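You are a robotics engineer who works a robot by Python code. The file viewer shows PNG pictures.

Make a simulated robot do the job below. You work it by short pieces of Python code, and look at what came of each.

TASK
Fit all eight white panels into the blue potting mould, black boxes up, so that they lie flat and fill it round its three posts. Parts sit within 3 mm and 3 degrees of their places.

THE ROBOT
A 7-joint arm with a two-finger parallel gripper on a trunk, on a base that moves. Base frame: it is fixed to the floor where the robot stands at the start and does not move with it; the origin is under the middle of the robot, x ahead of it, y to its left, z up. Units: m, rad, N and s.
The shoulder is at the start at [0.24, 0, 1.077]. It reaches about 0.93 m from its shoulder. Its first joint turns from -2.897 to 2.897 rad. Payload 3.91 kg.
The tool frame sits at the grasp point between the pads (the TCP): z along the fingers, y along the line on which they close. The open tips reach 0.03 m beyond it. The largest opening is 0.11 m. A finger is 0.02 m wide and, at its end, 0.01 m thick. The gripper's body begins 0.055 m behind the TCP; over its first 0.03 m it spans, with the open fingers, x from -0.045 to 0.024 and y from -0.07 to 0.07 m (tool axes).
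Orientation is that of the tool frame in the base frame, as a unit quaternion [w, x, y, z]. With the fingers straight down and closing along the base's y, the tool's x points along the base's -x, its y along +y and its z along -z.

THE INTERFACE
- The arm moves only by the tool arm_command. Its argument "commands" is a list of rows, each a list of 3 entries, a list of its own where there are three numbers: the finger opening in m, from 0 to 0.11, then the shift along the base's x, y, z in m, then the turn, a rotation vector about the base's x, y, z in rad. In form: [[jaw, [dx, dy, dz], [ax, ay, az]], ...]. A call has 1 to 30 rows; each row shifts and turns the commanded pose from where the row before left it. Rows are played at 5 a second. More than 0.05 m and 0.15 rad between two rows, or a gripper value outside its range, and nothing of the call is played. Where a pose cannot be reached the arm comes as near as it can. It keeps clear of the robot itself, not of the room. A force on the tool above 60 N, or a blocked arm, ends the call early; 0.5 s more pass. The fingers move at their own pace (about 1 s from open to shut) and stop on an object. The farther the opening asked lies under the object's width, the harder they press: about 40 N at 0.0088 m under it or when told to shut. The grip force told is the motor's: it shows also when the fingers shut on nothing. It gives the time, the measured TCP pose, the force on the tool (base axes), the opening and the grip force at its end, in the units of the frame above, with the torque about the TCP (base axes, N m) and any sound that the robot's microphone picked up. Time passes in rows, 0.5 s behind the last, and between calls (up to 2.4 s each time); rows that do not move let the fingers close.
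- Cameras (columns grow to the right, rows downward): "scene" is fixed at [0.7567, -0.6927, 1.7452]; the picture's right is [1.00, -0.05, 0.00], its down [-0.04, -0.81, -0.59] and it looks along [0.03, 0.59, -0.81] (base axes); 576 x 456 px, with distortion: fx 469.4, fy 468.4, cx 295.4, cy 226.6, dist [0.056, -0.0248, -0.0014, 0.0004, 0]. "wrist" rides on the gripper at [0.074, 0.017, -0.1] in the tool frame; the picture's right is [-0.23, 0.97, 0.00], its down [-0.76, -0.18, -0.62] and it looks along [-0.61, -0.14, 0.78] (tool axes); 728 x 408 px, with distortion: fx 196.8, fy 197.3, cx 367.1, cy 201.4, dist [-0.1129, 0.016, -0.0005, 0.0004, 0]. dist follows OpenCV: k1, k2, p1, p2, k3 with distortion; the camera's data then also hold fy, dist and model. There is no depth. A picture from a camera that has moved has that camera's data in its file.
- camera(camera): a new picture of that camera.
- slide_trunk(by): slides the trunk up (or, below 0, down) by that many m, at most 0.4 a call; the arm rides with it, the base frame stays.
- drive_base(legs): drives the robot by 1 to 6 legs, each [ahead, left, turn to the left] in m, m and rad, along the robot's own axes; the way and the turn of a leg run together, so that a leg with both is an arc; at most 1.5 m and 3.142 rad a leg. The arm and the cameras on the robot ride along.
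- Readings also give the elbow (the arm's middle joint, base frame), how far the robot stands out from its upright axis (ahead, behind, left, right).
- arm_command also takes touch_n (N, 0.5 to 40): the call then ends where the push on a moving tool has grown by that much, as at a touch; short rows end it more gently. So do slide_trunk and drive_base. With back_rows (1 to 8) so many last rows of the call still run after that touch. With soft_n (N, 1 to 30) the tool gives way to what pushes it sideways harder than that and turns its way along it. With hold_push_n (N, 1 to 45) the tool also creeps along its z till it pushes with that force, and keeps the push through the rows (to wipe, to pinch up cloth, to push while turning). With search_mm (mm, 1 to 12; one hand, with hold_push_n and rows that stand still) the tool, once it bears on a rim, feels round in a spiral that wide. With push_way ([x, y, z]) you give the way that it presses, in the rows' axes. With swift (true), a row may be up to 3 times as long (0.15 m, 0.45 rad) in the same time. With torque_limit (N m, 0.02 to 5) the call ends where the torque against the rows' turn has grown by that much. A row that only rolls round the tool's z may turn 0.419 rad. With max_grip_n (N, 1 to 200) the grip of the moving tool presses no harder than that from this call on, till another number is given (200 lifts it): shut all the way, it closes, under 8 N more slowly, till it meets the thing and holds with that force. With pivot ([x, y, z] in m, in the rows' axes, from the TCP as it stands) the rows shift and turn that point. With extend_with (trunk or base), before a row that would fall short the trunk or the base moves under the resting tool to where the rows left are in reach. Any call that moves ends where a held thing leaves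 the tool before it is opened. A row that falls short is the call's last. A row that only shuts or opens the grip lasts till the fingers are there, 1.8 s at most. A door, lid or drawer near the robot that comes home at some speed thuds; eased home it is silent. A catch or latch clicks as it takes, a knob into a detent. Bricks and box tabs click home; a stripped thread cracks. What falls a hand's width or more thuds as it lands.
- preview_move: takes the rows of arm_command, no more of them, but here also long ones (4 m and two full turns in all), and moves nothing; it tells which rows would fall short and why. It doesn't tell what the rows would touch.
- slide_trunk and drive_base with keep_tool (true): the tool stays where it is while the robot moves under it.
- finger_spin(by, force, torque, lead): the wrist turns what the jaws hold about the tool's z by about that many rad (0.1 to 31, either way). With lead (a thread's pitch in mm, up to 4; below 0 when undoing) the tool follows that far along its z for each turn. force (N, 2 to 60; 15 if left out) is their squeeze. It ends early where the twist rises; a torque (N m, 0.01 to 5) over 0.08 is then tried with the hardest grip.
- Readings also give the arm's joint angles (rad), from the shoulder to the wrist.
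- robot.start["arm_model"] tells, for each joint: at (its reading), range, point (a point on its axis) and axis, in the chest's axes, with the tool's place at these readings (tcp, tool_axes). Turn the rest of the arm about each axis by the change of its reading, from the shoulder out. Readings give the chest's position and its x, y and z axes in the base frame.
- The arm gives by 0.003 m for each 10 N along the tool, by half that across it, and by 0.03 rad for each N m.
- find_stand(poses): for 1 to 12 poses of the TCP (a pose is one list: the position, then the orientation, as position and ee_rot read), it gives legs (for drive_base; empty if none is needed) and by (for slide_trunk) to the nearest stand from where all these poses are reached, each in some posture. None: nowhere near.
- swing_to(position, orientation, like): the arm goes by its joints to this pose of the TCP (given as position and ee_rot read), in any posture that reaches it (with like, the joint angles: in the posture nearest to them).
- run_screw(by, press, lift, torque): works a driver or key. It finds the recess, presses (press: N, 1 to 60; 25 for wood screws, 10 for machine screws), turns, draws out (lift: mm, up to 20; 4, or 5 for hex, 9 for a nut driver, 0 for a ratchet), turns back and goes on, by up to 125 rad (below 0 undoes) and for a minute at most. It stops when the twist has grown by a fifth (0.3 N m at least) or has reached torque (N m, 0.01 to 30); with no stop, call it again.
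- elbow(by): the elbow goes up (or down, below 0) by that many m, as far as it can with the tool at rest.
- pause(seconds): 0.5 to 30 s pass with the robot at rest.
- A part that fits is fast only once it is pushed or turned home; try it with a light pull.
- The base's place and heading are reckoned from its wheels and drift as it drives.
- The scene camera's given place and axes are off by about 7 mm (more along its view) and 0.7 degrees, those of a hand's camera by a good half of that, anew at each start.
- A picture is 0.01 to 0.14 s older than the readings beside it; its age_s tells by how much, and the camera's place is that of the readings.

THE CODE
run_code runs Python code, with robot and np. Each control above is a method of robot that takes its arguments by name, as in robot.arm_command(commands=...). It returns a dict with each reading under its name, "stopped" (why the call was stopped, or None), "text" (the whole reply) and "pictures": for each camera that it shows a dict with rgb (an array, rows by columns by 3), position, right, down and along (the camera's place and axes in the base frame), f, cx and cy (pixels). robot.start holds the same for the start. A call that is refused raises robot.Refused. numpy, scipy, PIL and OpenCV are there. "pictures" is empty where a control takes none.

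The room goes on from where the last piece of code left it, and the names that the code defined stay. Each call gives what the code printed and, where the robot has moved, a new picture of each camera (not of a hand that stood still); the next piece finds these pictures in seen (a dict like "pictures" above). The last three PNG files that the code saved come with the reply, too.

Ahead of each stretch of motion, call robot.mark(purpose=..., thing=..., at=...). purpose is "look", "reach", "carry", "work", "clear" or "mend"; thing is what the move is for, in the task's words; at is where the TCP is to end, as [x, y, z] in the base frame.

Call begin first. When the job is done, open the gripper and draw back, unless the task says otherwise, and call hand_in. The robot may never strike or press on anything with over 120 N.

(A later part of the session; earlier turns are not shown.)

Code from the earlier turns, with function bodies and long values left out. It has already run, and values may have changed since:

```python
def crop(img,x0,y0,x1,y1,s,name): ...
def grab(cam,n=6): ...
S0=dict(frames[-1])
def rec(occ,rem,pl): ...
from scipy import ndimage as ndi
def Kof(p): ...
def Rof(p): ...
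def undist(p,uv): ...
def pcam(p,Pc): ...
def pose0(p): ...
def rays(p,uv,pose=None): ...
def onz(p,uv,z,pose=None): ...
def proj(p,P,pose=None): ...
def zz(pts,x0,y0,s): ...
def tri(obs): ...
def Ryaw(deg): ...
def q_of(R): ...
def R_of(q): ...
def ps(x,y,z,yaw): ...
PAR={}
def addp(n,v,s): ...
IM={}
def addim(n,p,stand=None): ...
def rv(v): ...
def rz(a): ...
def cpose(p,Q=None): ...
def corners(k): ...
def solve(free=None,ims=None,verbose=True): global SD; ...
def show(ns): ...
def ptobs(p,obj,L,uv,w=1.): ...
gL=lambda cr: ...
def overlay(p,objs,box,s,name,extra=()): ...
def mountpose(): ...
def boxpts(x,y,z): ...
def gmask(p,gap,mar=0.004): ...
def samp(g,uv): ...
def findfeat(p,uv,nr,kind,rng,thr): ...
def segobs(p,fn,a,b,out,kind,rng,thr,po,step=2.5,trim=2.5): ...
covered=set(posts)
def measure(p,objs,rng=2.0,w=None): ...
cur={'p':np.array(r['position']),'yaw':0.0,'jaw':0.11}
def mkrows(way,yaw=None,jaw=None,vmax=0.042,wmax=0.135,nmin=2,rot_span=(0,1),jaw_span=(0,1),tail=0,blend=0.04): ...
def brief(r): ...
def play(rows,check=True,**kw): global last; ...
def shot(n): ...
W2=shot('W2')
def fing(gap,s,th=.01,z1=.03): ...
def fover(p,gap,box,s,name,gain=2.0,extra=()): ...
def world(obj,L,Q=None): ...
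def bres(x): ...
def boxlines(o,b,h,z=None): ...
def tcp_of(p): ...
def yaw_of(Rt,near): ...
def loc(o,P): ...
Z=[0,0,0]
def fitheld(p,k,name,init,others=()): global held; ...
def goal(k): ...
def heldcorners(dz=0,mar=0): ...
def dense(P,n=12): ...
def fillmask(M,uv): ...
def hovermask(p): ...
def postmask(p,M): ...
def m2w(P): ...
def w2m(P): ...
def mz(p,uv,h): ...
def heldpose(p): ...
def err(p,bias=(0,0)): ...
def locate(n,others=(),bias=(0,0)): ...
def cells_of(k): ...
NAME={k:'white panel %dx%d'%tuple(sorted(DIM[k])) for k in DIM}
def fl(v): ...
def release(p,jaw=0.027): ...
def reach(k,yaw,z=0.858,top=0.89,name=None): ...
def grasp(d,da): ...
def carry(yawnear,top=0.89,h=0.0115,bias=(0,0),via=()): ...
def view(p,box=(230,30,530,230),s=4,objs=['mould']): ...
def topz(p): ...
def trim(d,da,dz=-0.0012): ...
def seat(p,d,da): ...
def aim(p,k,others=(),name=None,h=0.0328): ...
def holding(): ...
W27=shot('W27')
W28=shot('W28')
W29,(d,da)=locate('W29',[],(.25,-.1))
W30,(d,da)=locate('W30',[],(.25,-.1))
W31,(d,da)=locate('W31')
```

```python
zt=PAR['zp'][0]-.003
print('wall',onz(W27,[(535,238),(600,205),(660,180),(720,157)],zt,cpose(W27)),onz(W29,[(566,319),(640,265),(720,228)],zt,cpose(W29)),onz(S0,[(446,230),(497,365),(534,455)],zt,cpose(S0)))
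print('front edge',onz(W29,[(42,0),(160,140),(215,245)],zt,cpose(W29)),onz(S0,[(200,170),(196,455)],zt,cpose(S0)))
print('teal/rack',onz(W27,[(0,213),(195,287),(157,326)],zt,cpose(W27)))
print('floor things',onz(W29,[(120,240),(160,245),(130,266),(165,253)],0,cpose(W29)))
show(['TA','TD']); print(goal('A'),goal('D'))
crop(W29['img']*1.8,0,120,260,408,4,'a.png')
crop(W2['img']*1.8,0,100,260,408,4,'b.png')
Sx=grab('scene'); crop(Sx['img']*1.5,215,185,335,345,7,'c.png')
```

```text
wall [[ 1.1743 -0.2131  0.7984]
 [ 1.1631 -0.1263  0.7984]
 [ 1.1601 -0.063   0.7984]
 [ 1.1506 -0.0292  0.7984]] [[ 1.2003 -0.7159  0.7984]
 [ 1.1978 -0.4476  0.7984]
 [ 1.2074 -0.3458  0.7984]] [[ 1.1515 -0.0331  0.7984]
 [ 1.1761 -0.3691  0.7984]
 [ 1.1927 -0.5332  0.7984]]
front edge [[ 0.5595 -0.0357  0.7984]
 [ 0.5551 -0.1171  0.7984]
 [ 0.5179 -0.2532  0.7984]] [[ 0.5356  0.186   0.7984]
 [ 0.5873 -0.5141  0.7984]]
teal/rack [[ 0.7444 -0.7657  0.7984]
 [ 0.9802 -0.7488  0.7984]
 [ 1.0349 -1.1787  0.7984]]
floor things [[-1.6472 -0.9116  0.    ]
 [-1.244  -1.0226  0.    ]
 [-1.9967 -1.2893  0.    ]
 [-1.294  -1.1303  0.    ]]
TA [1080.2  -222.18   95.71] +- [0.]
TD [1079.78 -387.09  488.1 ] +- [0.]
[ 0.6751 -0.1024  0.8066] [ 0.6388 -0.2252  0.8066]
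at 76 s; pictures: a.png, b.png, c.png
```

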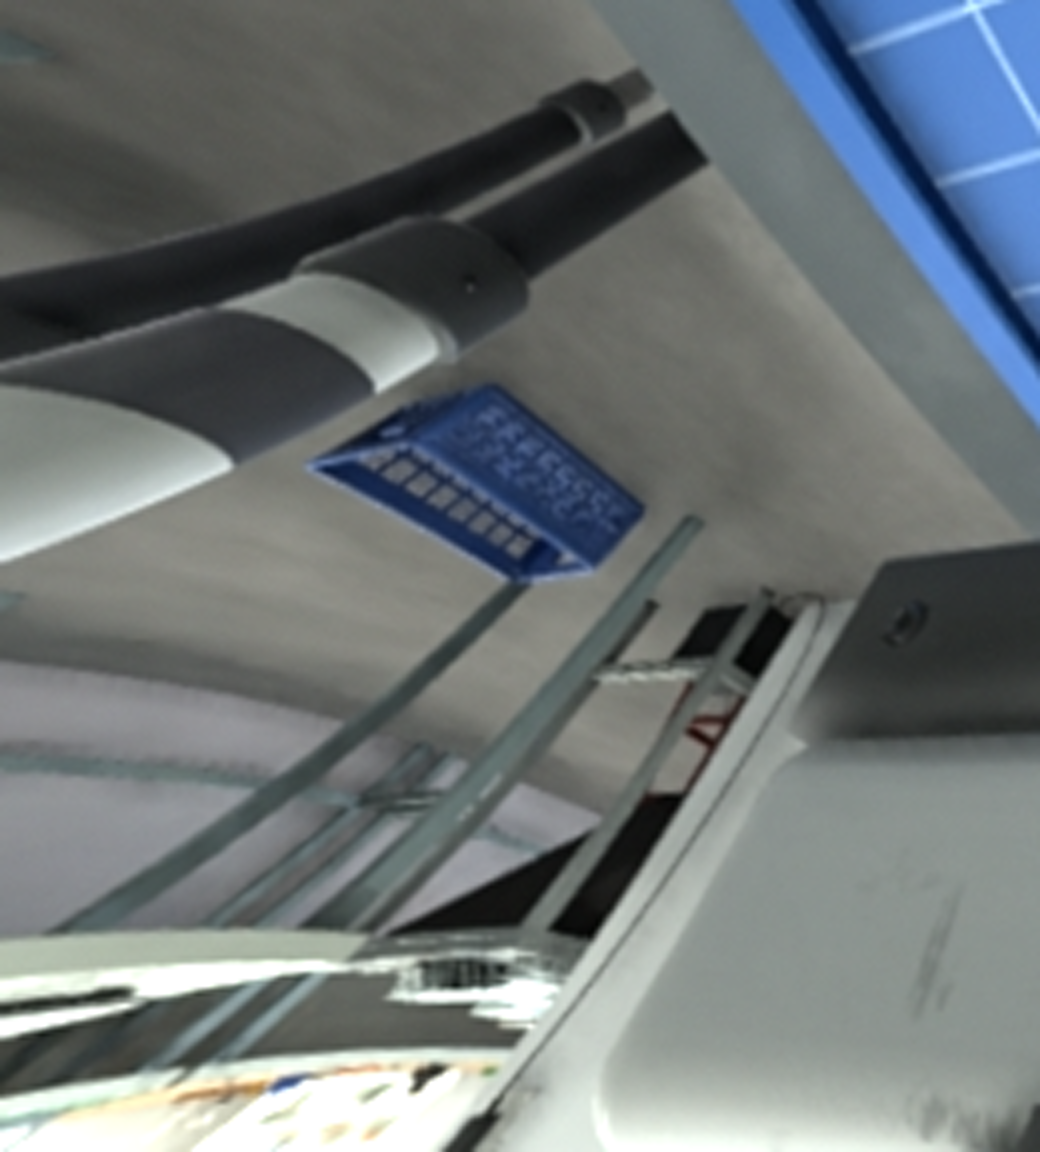

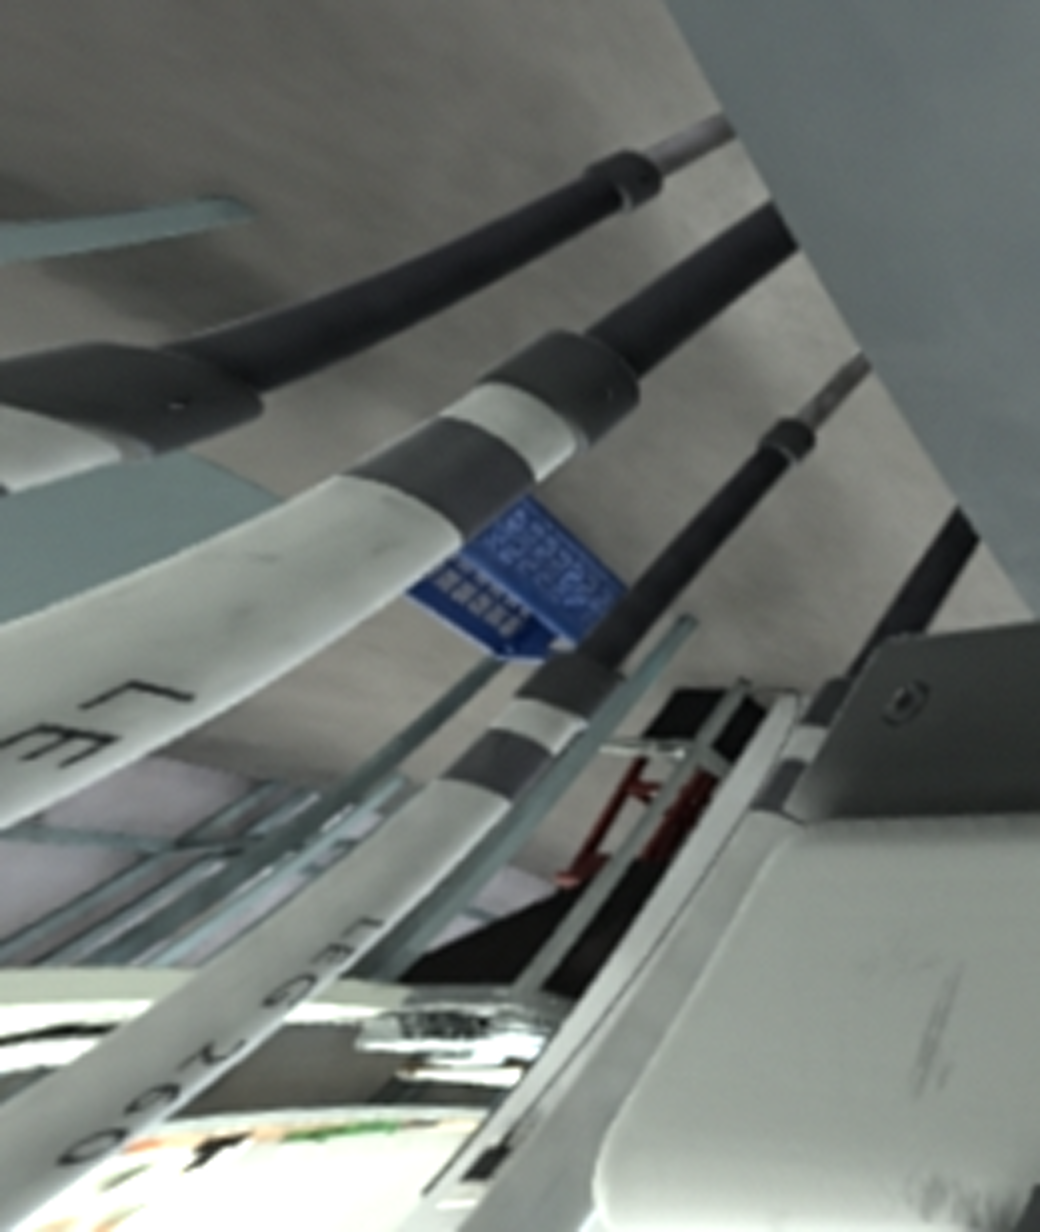

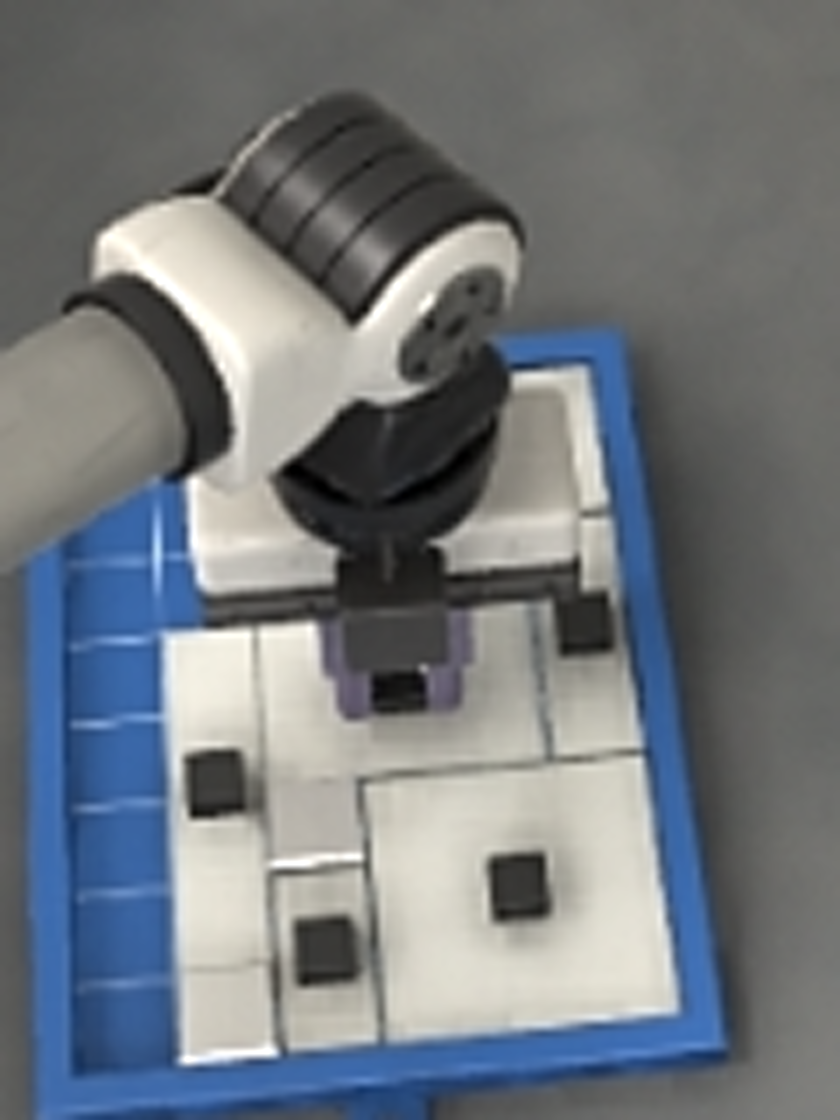

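```python
sh=np.array([0.073,-0.47,0]); 
def pv(seq):
    p=cur['p'].copy();y=cur['yaw'];rows=[]
    for q,w in seq:
        q=np.array(q)-sh; rows.append([0.03,fl(q-p),[0,0,float(np.radians(w-y))]]);p=q;y=w
    print(robot.preview_move(commands=rows)['text'])
pv([(cur['p']+sh+[0,0,.05],-86),(cur['p']+[0,0,.05],-86),((1.08,-.387,.89),28),((1.08,-.387,.834),29),((1.08,-.387,.89),28),((.639,-.225,.89),4),((.639,-.225,.842),4),((.639,-.225,.89),4),((1.08,-.222,.89),5.5),((1.084,-.222,.834),5.5),((1.08,-.222,.89),5.5),((.675,-.102,.89),-86),((.675,-.102,.842),-86)])
```

```text
every row is in reach
at 76 s; pictures: scene, wrist
```

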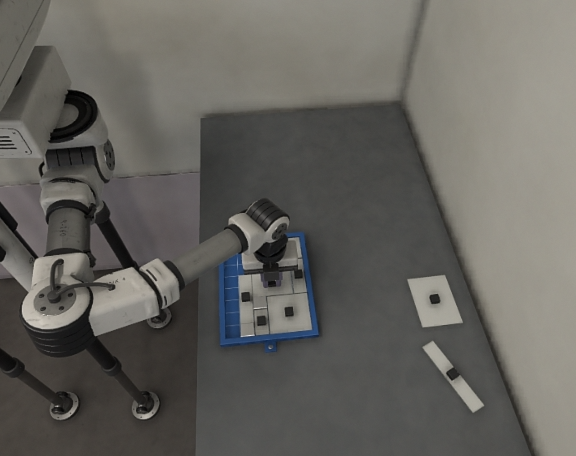

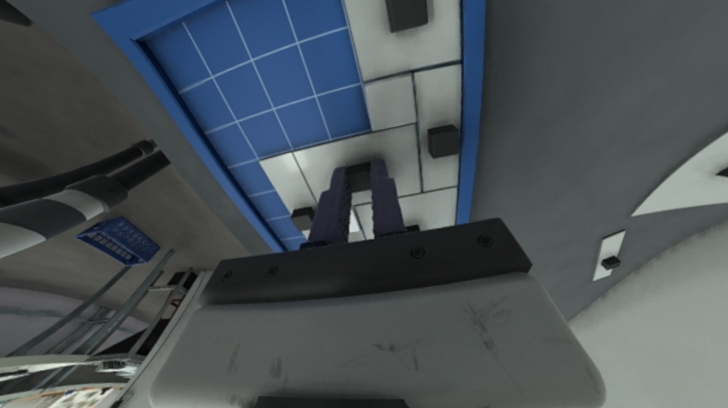

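```python
release(W31); a=cur['p'].copy()
robot.mark(purpose='reach',thing=NAME['D'],at=[1.08,-0.387,0.834])
play(mkrows([[a[0],a[1],0.90],[0.79,-0.213,0.915]],yaw=-55,jaw=0.034,rot_span=(.3,1),jaw_span=(.4,.42)))
last=robot.drive_base(legs=[[0.073,-0.47,0]],keep_tool=True); print(last['text'])
cur['p']=np.array(last['position']); cur['yaw']=yaw_of(R_of(last['ee_rot']).as_matrix(),cur['yaw']); brief(last)
STAND='stand2'; addp('stand2',np.zeros(3),[.01,.01,.02])
W32=shot('W32'); overlay(W32,['mould','TA','TD'],(0,0,728,300),2,'a.png')
```

```text
t 76.3 pos [0.724, -0.1736, 0.8415] cmd [ 0.724  -0.1736  0.8415] yaw -86.05 roterr [ 0.0001 -0.0028 -0.0012] F [0.8, 0.5, -0.3] T [-0.03, 0.0, 0.0] gap 0.0271 0.0 stop None
   q [1.48, 1.679, -1.703, 2.211, -1.564, 1.398, -0.913] elbow [0.4328, -0.3854, 1.1091] chest [0.2669, -0.0305, 1.0736] ['mean force: [-0.02, -0.14, -0.03]']
t 78.6 pos [0.7905, -0.2145, 0.9148] cmd [ 0.79  -0.213  0.915] yaw -55.0 roterr [ 0.0089 -0.0001 -0.0032] F [-0.2, 0.3, 0.2] T [0.02, -0.01, 0.02] gap 0.0343 0.1 stop None
   q [1.391, 1.724, -1.555, 1.941, -1.415, 1.527, -1.63] elbow [0.4655, -0.3757, 1.1289] chest [0.2669, -0.0305, 1.0736] []
clock: 88.6
position: [0.7919, -0.2191, 0.9157]
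ee_rot: [-0.003, 0.462, 0.887, 0.003]
force: [-0.1, -0.3, 0.3]
ft_torque: [0.0, 0.04, 0.01]
finger_gap: 0.0343
grasp_force: 0.1
joint angles: [0.316, 1.801, -1.599, 1.981, -1.368, 1.449, -0.527]
elbow: [0.7889, -0.5795, 1.1583]
trunk travel left (down, up): [-0.589, 0.094]
robot x, y, heading: [0.2034, -0.508, 0.005]
stands out: [0.664, 0.34, 0.38, 0.34]
chest position: [0.3433, -0.507, 1.0731]
chest axes: [[1.0, 0.0046, -0.0003], [-0.0046, 1.0, 0.0002], [0.0003, -0.0002, 1.0]]
t 88.6 pos [0.7919, -0.2191, 0.9157] cmd [ 0.7919 -0.2191  0.9157] yaw -55.03 roterr [0.0081 0.0025 0.    ] F [-0.1, -0.3, 0.3] T [0.0, 0.04, 0.01] gap 0.0343 0.1 stop None
   q [0.316, 1.801, -1.599, 1.981, -1.368, 1.449, -0.527] elbow [0.7889, -0.5795, 1.1583] chest [0.3433, -0.507, 1.0731] []
at 89 s; pictures: scene, wrist, a.png
```

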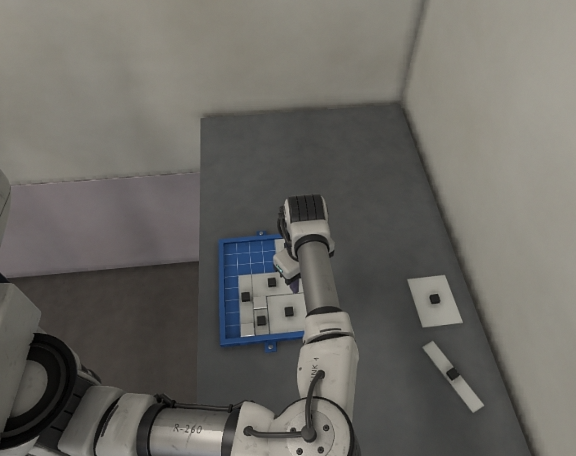

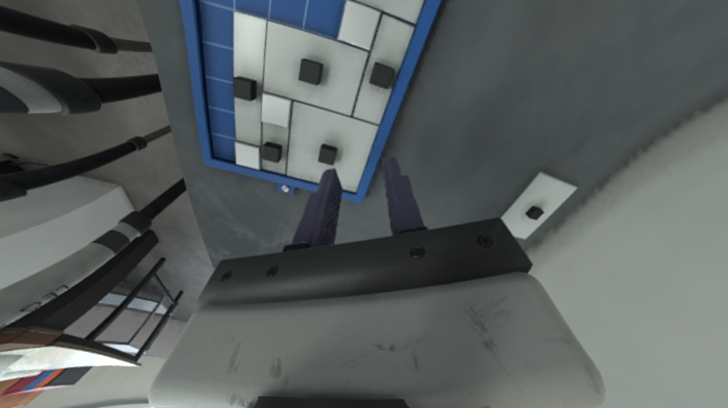

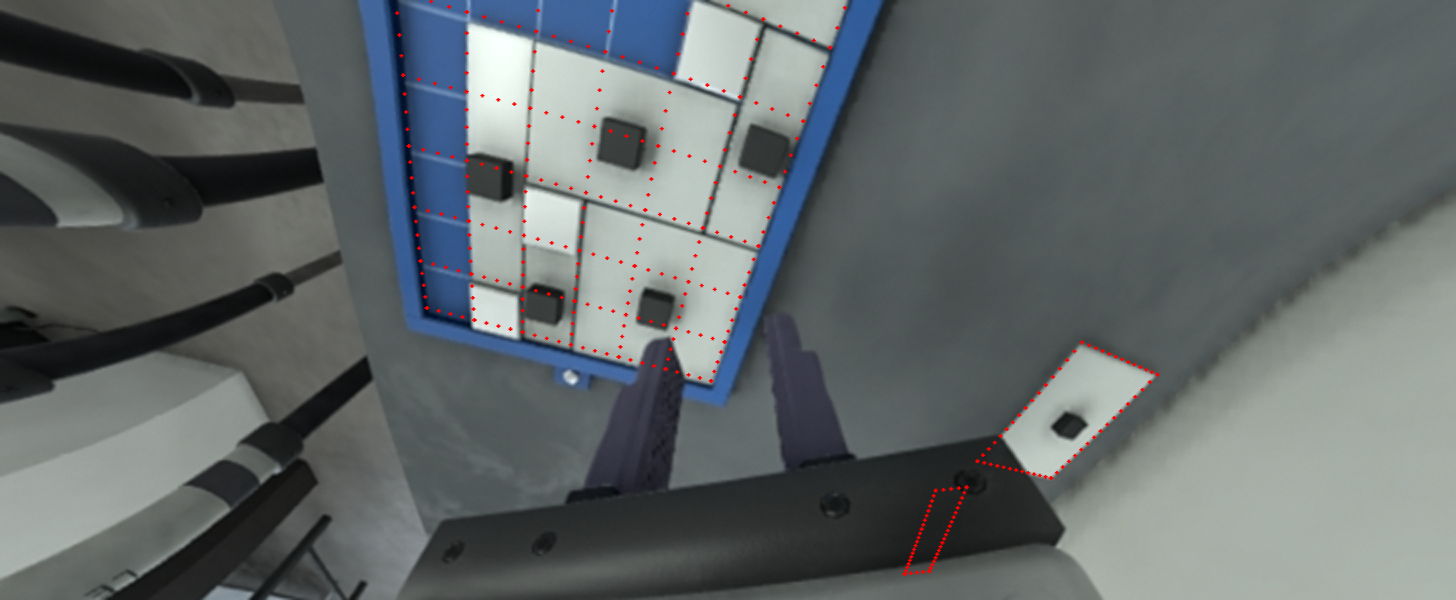

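```python
W32['mask']=gmask(W32,.034,.004); postmask(W32,W32['mask'])
for rng in (4,2,1.5): measure(W32,['mould','TA'],rng); solve(free=['nW32','stand2'],ims=['W32'],verbose=rng<2)
show(['stand2','nW32'])
def torob(P):
    s=PAR['stand2'];c=np.array([.7,-.1,0]); return rz(-s[2])@(np.array(P)-c-[s[0],s[1],0])+c
def reach(k,yaw,z=0.858,top=0.89,up=True):
    g=PAR['T'+k]; g=torob([g[0],g[1],z]); a=cur['p'].copy()
    robot.mark(purpose='reach',thing=NAME[k],at=[float(g[0]),float(g[1]),0.834])
    play(mkrows(([[a[0],a[1],top]] if up else [])+[[g[0],g[1],top],g],yaw=yaw-np.degrees(PAR['stand2'][2]),jaw=0.034,rot_span=(.15 if up else 0,.8),jaw_span=(.3,.32),tail=1))
reach('D',np.degrees(PAR['TD'][2])-0.2,up=False)
W33=shot('W33')
d,da=aim(W33,'D',['TA'])
overlay(W33,['TA','TD'],(0,0,728,300),2,'a.png')
```

```text
{'W32': (98, 0.01)}
stand2 [-0.83  2.56 -3.62] +- [0.47 0.55 2.02]
nW32 [-0.    0.    0.31  0.16 -0.8  -0.04] +- [0.4  0.4  0.19 1.64 0.66 1.99]
t 92.2 pos [1.0824, -0.3884, 0.8577] cmd [ 1.0817 -0.3883  0.858 ] yaw 27.97 roterr [-0.0024  0.0097  0.0027] F [0.0, 0.0, 0.4] T [0.0, 0.01, 0.0] gap 0.0343 0.1 stop None
   q [0.367, 1.602, -1.653, 1.093, -1.501, 1.52, -2.904] elbow [0.7902, -0.6026, 1.0797] chest [0.3431, -0.5068, 1.0732] []
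zp [801.67] +- [0.75]
pitch [30.01] +- [0.02]
gap [1.56] +- [0.04]
dzf [5.12] +- [0.14]
TD [1079.15 -387.07  486.43] +- [0.32 0.33 1.28]
nW33 [-0.12 -0.12  0.03  1.16 -0.71  0.26] +- [0.35 0.35 0.22 0.8  1.55 1.32]
[('TD', 119), ('TA', 93)]
move [ -0.9735   0.9334 -23.6097] -0.37510421150143713
at 92 s; pictures: scene, wrist, a.png
```

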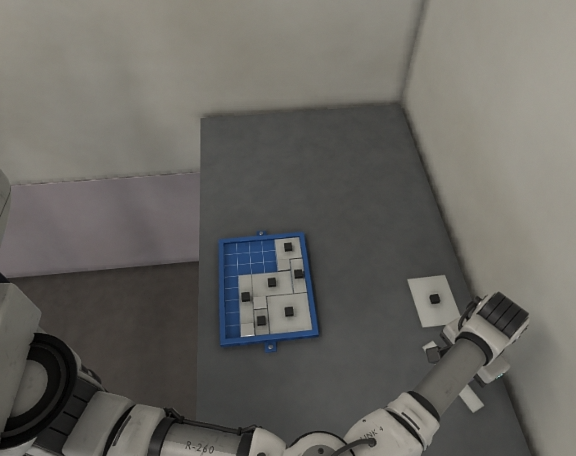

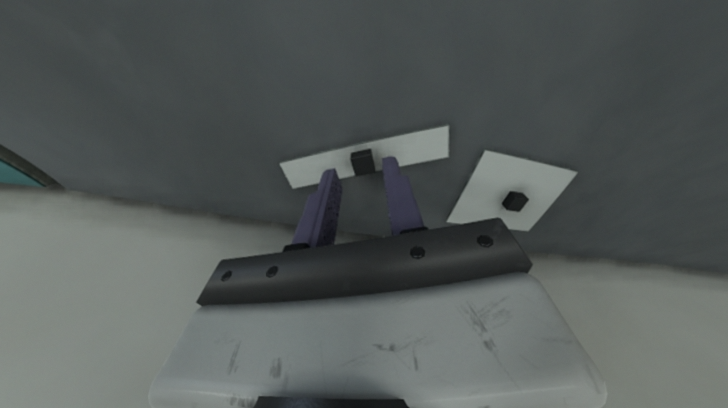

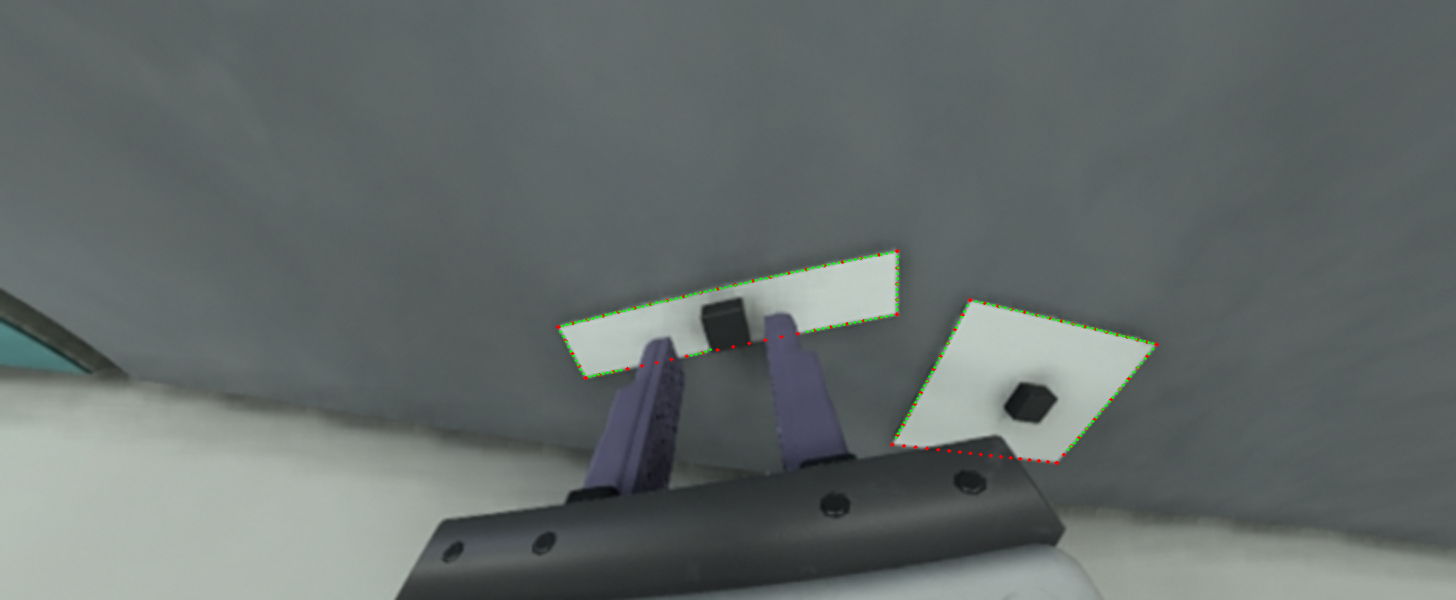

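```python
def carry(yawnear,top=0.895,h=0.0115,bias=(0,0),rot_span=(.12,.85)):
    k=held['k']; g=goal(k)+rz(PAR['mould'][2])@np.r_[bias,0]/1000; Rm,tm=mountpose(); ct=Rm@held['t']+tm
    Rw=Ryaw(yawnear).as_matrix()@Rm@held['R']; a=np.degrees(np.arctan2(Rw[1,0],Rw[0,0])-PAR['mould'][2])
    yaw=yawnear-((a+45)%90-45); tg=torob(g+[0,0,h]-Ryaw(yaw).as_matrix()@ct); a=cur['p'].copy()
    robot.mark(purpose='carry',thing=NAME[k],at=fl(tg-[0,0,h-0.003]))
    play(mkrows([[a[0],a[1],top],[tg[0],tg[1],top],tg],yaw=yaw-np.degrees(PAR['stand2'][2]),rot_span=rot_span,tail=2))
grasp(d*[.8,.8,1],da*.5); assert holding()
W34=shot('W34'); fitheld(W34,'D','TD2',PAR['TD'],['TA'])
overlay(W34,['TD2'],(255,115,475,220),5,'b.png')
carry(4,bias=(.3,-.1)); assert holding()
W35,(d,da)=locate('W35',[],(.3,-.1)); view(W35,(240,90,580,240))
```

```text
t 94.6 pos [1.081, -0.3872, 0.8345] cmd [ 1.0809 -0.3875  0.8344] yaw 27.79 roterr [-0.0005  0.0102 -0.0023] F [-0.2, 0.8, 0.6] T [0.01, 0.01, -0.03] gap 0.0168 15.3 stop None
   q [0.363, 1.571, -1.672, 1.091, -1.518, 1.489, -2.894] elbow [0.7933, -0.5995, 1.07] chest [0.3431, -0.5068, 1.0732] ['mean force: [-0.06, -0.03, -0.21]']
{'W34': (223, 0.1)}
in tool [-0.2831  0.0908 32.7992] [-179.5155    0.5631 -179.8571]
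t 98.3 pos [0.6389, -0.2265, 0.8507] cmd [ 0.64   -0.2276  0.8511] yaw 3.88 roterr [-0.0003  0.008   0.0023] F [-0.7, -0.4, 1.0] T [0.0, 0.0, 0.0] gap 0.0168 15.7 stop None
   q [0.213, 1.703, -1.686, 2.349, -1.548, 1.391, -1.082] elbow [0.7966, -0.5437, 1.1187] chest [0.343, -0.5068, 1.0736] ['mean force: [-0.12, -0.3, -0.44]']
{'W35': (129, 0.1)}
nW35 [-0.   -1.13 -0.05 -2.83 -1.31 -3.21] +- [0.26 0.28 0.31 1.35 1.31 1.25]
D off (mould axes) mm [-0.18 -0.36 10.78] yaw 0.13 tilt [-0.06 -0.34]
at 98 s; pictures: scene, wrist, b.png, a.png
```

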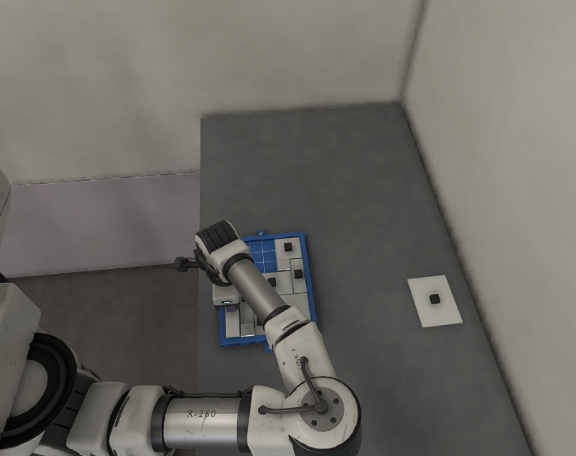

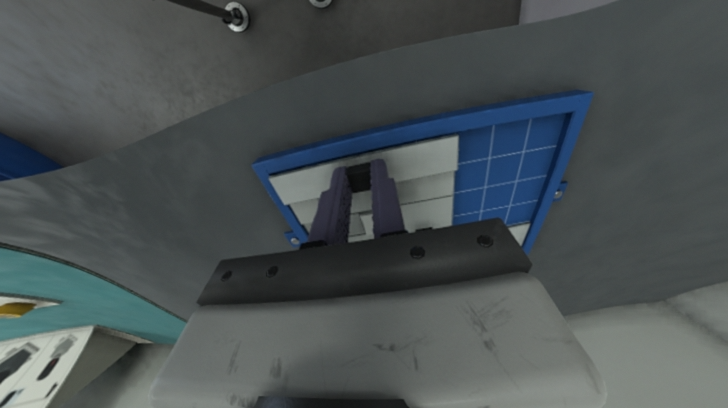

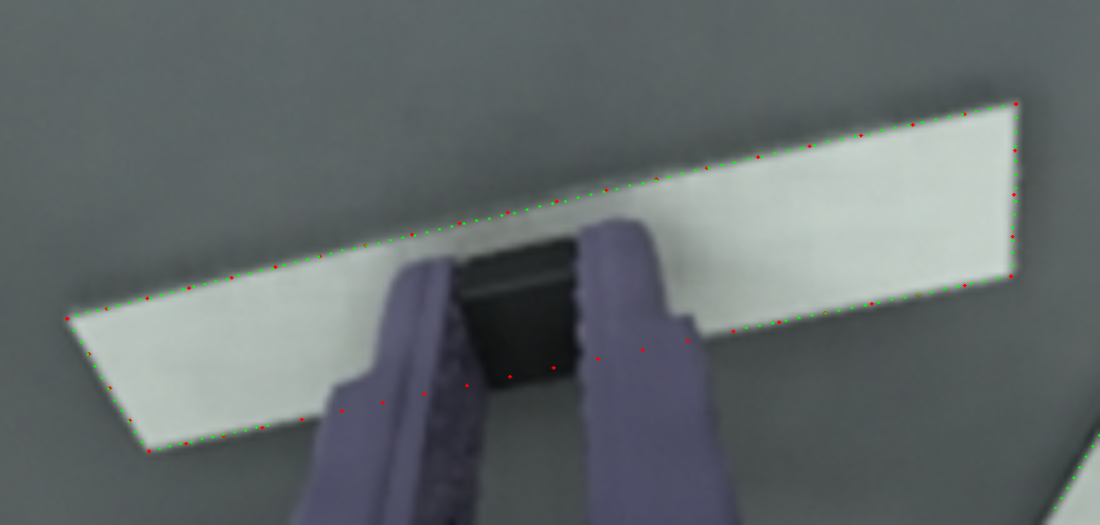

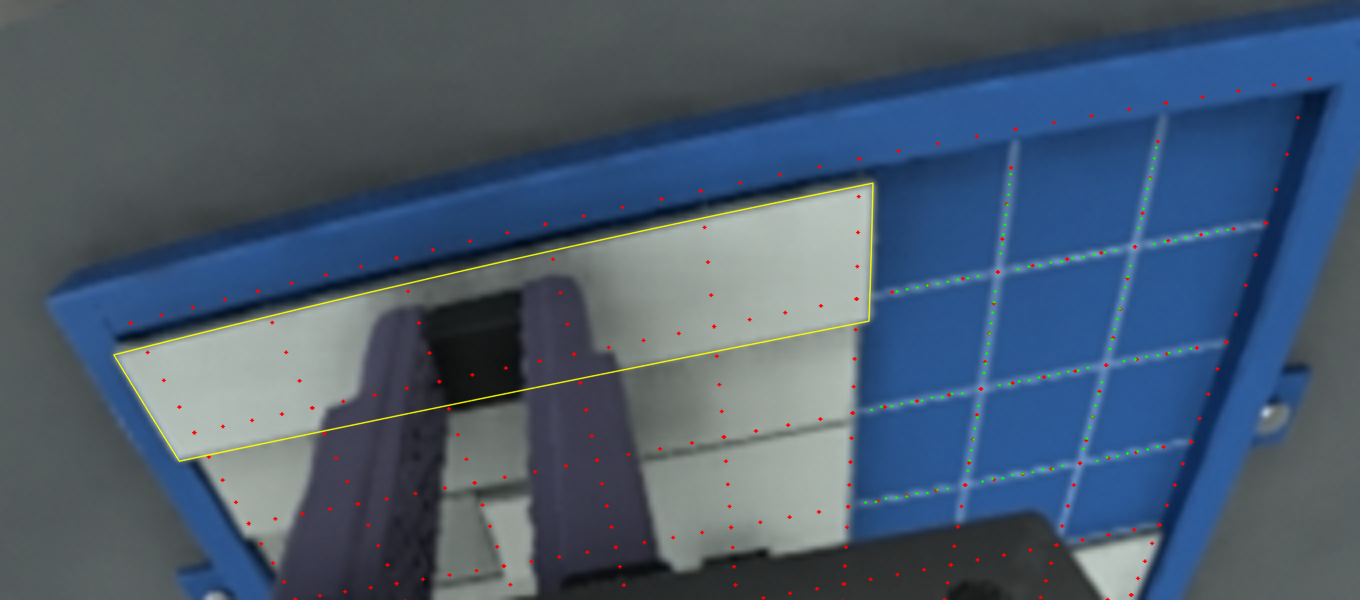

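```python
addp('rim',[.0903,.1203,.102,.132,.005],[.002]*5)
_world2=world
def world(obj,L,Q=None):
    if obj!='rim': return _world2(obj,L,Q)
    Q=Q or PAR; L=np.atleast_2d(L); r=Q['rim']; m=Q['mould']; o=L[:,2:3]
    xy=L[:,:2]*(r[:2]*(1-o)+r[2:4]*o)
    return np.c_[xy,np.full(len(L),r[4])]@rz(m[2]).T+[m[0],m[1],Q['zp'][0]+Q['dzf'][0]]
def measure_rim(p,rng=1.5):
    p['obs']=[o for o in p['obs'] if o[0]!='rim']; po=cpose(p); cam=w2m(po[1])[0]
    pb={k:p[k] for k in ('f','fy','cx','cy','dist','mask')}; pb['g']=ndi.spline_filter(p['img'][...,2],3); R=[]
    cov=p.get('cov',covered)
    for ax,n in ((0,8),(1,6)):
        for s in (-1,1):
            for o in (0,1):
                for i in range(n):
                    if o==0:
                        cell=((0 if s<0 else 5),7-i) if ax==0 else (i,(7 if s<0 else 0))
                        if cell in cov or s*cam[ax]>PAR['rim'][ax]-0.05: continue
                    a=np.zeros(4);b=np.zeros(4);out=np.zeros(4);a[2]=b[2]=o;a[ax]=b[ax]=s;out[ax]=s
                    a[1-ax]=max(-.96,-1+2*i/n);b[1-ax]=min(.96,-1+2*(i+1)/n)
                    R.append(segobs(pb,lambda L:world('rim',L),a,b,out,'fall' if o else 'rise',rng,8,po,trim=1.2))
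    R=[x for x in R if x is not None]
    L,uv,nr=[np.concatenate([x[i] for x in R]) for i in range(3)]
    p['obs'].append(('rim',L,uv,nr,min(3.,22/np.sqrt(len(L)))))
def rimres(p):
    for obj,L,uv,nr,w in p['obs']:
        if obj!='rim': continue
        r=((proj(p,world(obj,L),cpose(p))-uv)*nr).sum(1); out={}
        for o in (0,1):
            for ax in (0,1):
                for s in (-1,1):
                    m=(L[:,2]==o)&(L[:,ax]==s)
                    if m.sum()>4: out['io'[o]+'-+'[s>0]+'xy'[ax]]=(int(m.sum()),round(float(np.median(r[m])),2))
        print(p['name'],out)
ref=['W6','W8','W11','W16','W21','W25','W26','W29','W31']
for rng in (2.5,1.5):
    for n in ref: measure_rim(IM[n],rng)
    solve(free=['rim'],ims=ref,verbose=False)
show(['rim'])
for n in ref: rimres(IM[n])
measure_rim(W35,2); rimres(W35)
solve(free=['nW35','nW32','nW33','nW34','stand2'],ims=['W32','W33','W34','W35']); rimres(W35); show(['nW35','stand2']); d,da=err(W35,(.3,-.1))
view(W35,(240,80,600,250))
```

```text
rim [ 89.78 120.18 102.19 132.41   5.65] +- [0.06 0.05 0.02 0.04 0.04]
W6 {'i+x': (49, -0.1), 'i-y': (35, -0.01), 'i+y': (58, -0.02), 'o+x': (53, 0.3), 'o-y': (55, 0.1), 'o+y': (54, 0.31)}
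W8 {'i+x': (54, -0.1), 'i-y': (56, 0.38), 'i+y': (55, -0.02), 'o+x': (67, 0.1), 'o-y': (61, 0.0), 'o+y': (61, 0.21)}
W11 {'i+x': (23, 0.1), 'i-y': (32, -1.01), 'o+x': (43, 0.1), 'o-y': (35, -0.2), 'o+y': (72, 0.62)}
W16 {'i-y': (26, 0.18), 'o+x': (66, -0.2), 'o-y': (76, -0.09), 'o+y': (30, -0.5)}
W21 {'i-y': (15, -0.02), 'i+y': (30, -0.11), 'o-x': (83, -0.1), 'o+x': (13, -0.5), 'o-y': (48, -0.19), 'o+y': (36, -0.6)}
W25 {'i-y': (12, 0.49), 'i+y': (53, -0.02), 'o-x': (147, 0.0), 'o-y': (46, 0.21), 'o+y': (67, -0.09)}
W26 {'i-y': (9, 0.38), 'i+y': (55, -0.22), 'o-x': (157, -0.1), 'o-y': (43, 0.11), 'o+y': (73, -0.39)}
W29 {'i-x': (83, 0.1), 'o-x': (100, 0.19), 'o+x': (84, -0.0)}
W31 {'i-x': (92, 0.09), 'o-x': (77, 0.09), 'o+x': (83, 0.2)}
W35 {'i+y': (44, 0.2), 'o-x': (131, 0.2), 'o-y': (29, 0.4), 'o+y': (56, 0.1)}
{'W32': (98, 0.03), 'W33': (212, 0.08), 'W34': (223, 0.1), 'W35': (389, 0.07)}
W35 {'i+y': (44, 0.05), 'o-x': (131, -0.0), 'o-y': (29, 0.02), 'o+y': (56, -0.08)}
nW35 [-0.01 -0.75  0.23 -1.81 -0.98 -3.28] +- [0.25 0.31 0.15 0.94 1.08 0.83]
stand2 [-1.46  1.12 -3.91] +- [0.26 0.26 0.74]
D off (mould axes) mm [-0.35 -0.65 11.02] yaw 0.18 tilt [-0.04 -0.28]
at 98 s; pictures: a.png
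```

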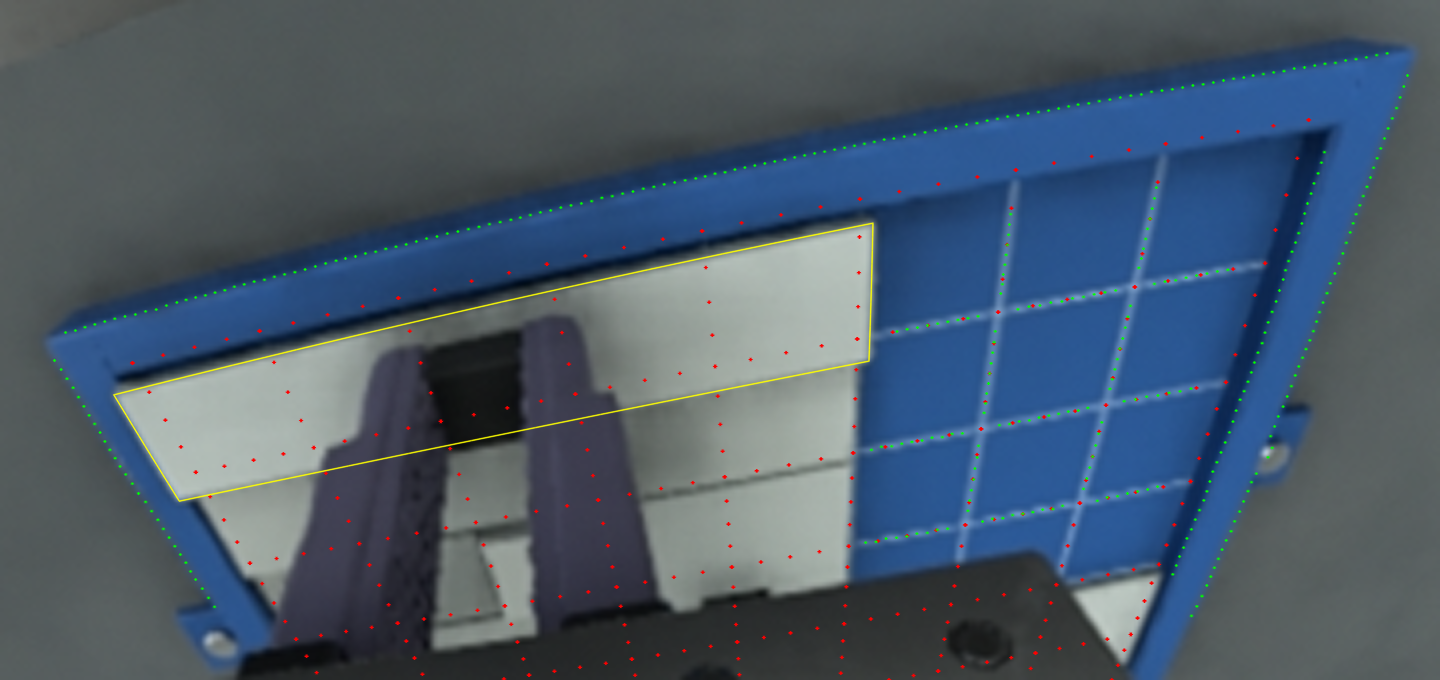

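```python
def locate(n,others=(),bias=(0,0)):
    p=shot(n);hovermask(p)
    for rng in (2.5,1.5): measure(p,['mould']+list(others),rng); measure_rim(p,rng); solve(free=['n'+n],ims=[n],verbose=rng<2)
    show(['n'+n]); rimres(p); return p,err(p,bias)
d,da=err(W35,(.25,.1)); trim(d*.8,da*.8,dz=-0.0005)
W36,(d,da)=locate('W36',[],(.25,.1))
if np.hypot(*d[:2])<0.0008 and abs(da)<0.3:
    seat(W36,d*.7,da*.6); W37,(d,da)=locate('W37'); view(W37,(240,90,500,240),5)
```

```text
D off (mould axes) mm [-0.3  -0.85 11.02] yaw 0.18 tilt [-0.04 -0.28]
t 98.9 pos [0.6388, -0.2261, 0.8509] cmd [ 0.6402 -0.2269  0.8506] yaw 3.74 roterr [-0.0003  0.008   0.0068] F [-0.1, 0.5, 0.0] T [0.0, -0.01, 0.0] gap 0.0168 14.9 stop None
   q [0.209, 1.703, -1.686, 2.346, -1.548, 1.391, -1.082] elbow [0.7992, -0.5434, 1.118] chest [0.3431, -0.5068, 1.0736] []
{'W36': (385, 0.09)}
nW36 [-0.29 -0.61 -0.17 -1.58 -0.26 -1.33] +- [0.15 0.22 0.15 0.87 1.05 0.6 ]
W36 {'i+y': (43, 0.1), 'o-x': (131, 0.01), 'o-y': (29, 0.0), 'o+y': (55, -0.1)}
D off (mould axes) mm [-0.3  -0.08 11.08] yaw 0.2 tilt [-0.01 -0.28]
t 101.2 pos [0.6402, -0.2259, 0.8431] cmd [ 0.6402 -0.2259  0.8431] yaw 3.62 roterr [-0.0003  0.008  -0.0012] F [-0.4, 0.0, 1.3] T [0.07, -0.01, 0.02] gap 0.0168 15.4 stop stopped in row 7: the force on the tool changed by as much as was asked; the commanded pose now lies on the row's line, as far along as the tool got
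   q [0.208, 1.693, -1.707, 2.342, -1.569, 1.382, -1.072] elbow [0.8013, -0.5435, 1.1119] chest [0.343, -0.5068, 1.0735] ['mean force: [0.46, -0.26, 1.67]']
{'W37': (393, 0.1)}
nW37 [ 0.95  0.38  0.05 -0.06 -1.21 -0.83] +- [0.15 0.2  0.13 0.82 1.09 0.58]
W37 {'i-y': (6, 0.24), 'i+y': (47, 0.1), 'o-x': (138, -0.0), 'o-y': (30, -0.01), 'o+y': (58, -0.19)}
D off (mould axes) mm [0.85 0.54 2.84] yaw -0.29 tilt [-0.07 -0.18]
at 101 s; pictures: scene, wrist, a.png
```

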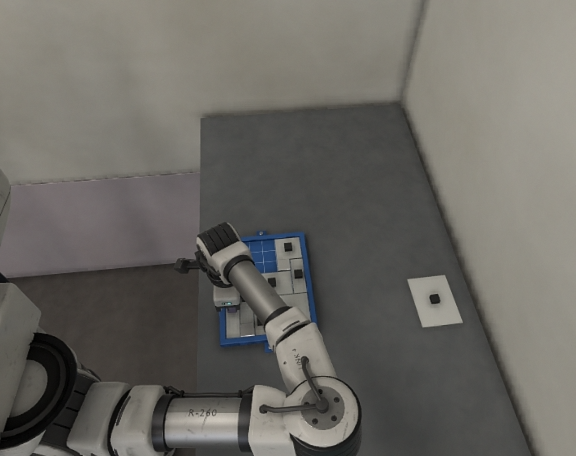

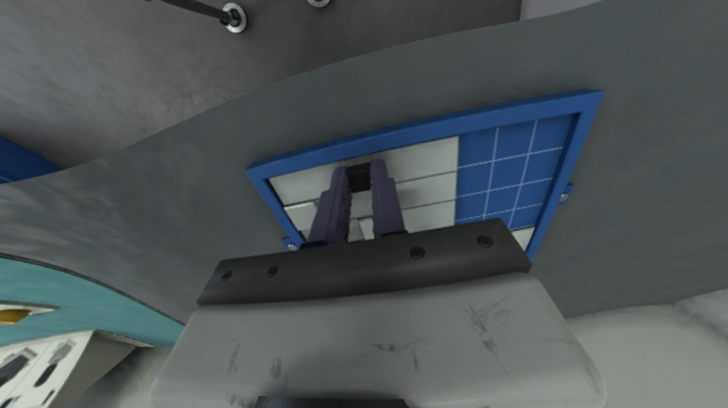

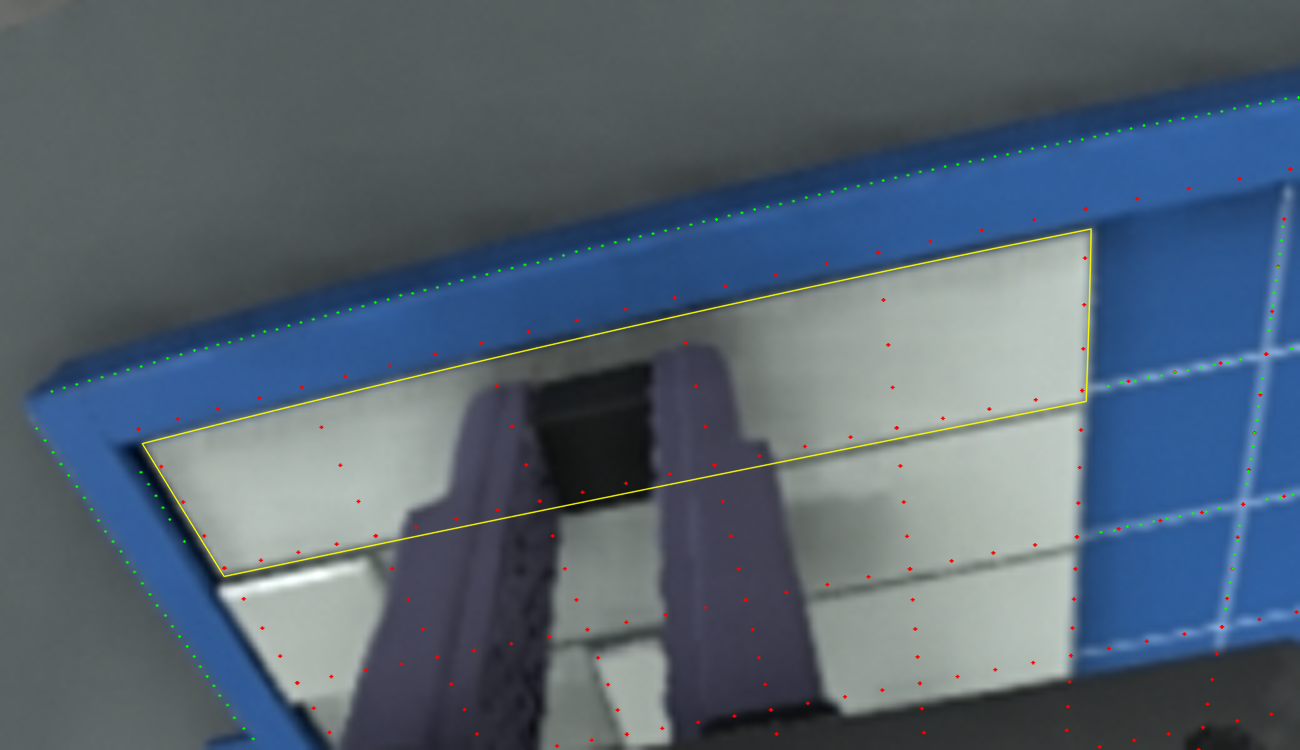

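```python
v=rz(PAR['mould'][2])@[-0.0005,-0.0008,0]
play([[cur['jaw'],fl(v),Z],[cur['jaw'],Z,Z]],touch_n=4)
W38,(d,da)=locate('W38')
assert topz(W38)<0.0036
release(W38); reach('A',np.degrees(PAR['TA'][2])-0.2)
W39=shot('W39')
d,da=aim(W39,'A',[])
overlay(W39,['TA'],(0,0,728,300),2,'a.png')
```

```text
t 101.8 pos [0.6404, -0.227, 0.8424] cmd [ 0.6398 -0.2267  0.8431] yaw 3.62 roterr [-0.0003  0.008  -0.0012] F [0.0, -0.2, 0.8] T [0.07, 0.03, 0.01] gap 0.0168 15.4 stop None
   q [0.209, 1.695, -1.707, 2.346, -1.569, 1.382, -1.072] elbow [0.8015, -0.5469, 1.1128] chest [0.3431, -0.5068, 1.0735] []
{'W38': (389, 0.1)}
nW38 [-0.23  0.29 -0.16 -0.75  0.18  0.1 ] +- [0.15 0.2  0.14 0.83 1.1  0.58]
W38 {'i+y': (47, 0.1), 'o-x': (138, -0.0), 'o-y': (30, -0.0), 'o+y': (59, -0.21)}
D off (mould axes) mm [ 0.77 -0.19  2.77] yaw -0.26 tilt [ 0.04 -0.12]
t 102.6 pos [0.6404, -0.227, 0.8424] cmd [ 0.6398 -0.2267  0.8431] yaw 3.62 roterr [ 0.0017  0.0081 -0.0012] F [-0.4, -0.7, 0.5] T [0.0, 0.01, -0.01] gap 0.0272 0.0 stop None
   q [0.209, 1.695, -1.707, 2.346, -1.569, 1.382, -1.073] elbow [0.8015, -0.5469, 1.1128] chest [0.3431, -0.5068, 1.0736] ['mean force: [-0.01, 0.47, 0.19]']
t 106.1 pos [1.0828, -0.222, 0.8594] cmd [ 1.0816 -0.222   0.858 ] yaw 5.51 roterr [-0.0006  0.012   0.0039] F [-0.8, 0.1, -1.5] T [0.03, -0.05, -0.03] gap 0.0342 0.1 stop None
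   q [-0.077, 1.593, -1.681, 0.677, -1.463, 1.529, -2.487] elbow [0.798, -0.4432, 1.0778] chest [0.343, -0.5068, 1.0736] []
zp [801.75] +- [0.75]
pitch [30.03] +- [0.02]
gap [1.59] +- [0.04]
dzf [4.97] +- [0.12]
TA [1079.7  -222.53   95.42] +- [0.23 0.26 1.03]
nW39 [-0.26 -0.23 -0.12 -0.38 -0.42 -0.17] +- [0.27 0.3  0.19 1.56 1.5  1.25]
[('TA', 136)]
move [ -1.8323  -0.2687 -23.2034] -0.3390288938088304
at 106 s; pictures: scene, wrist, a.png
```

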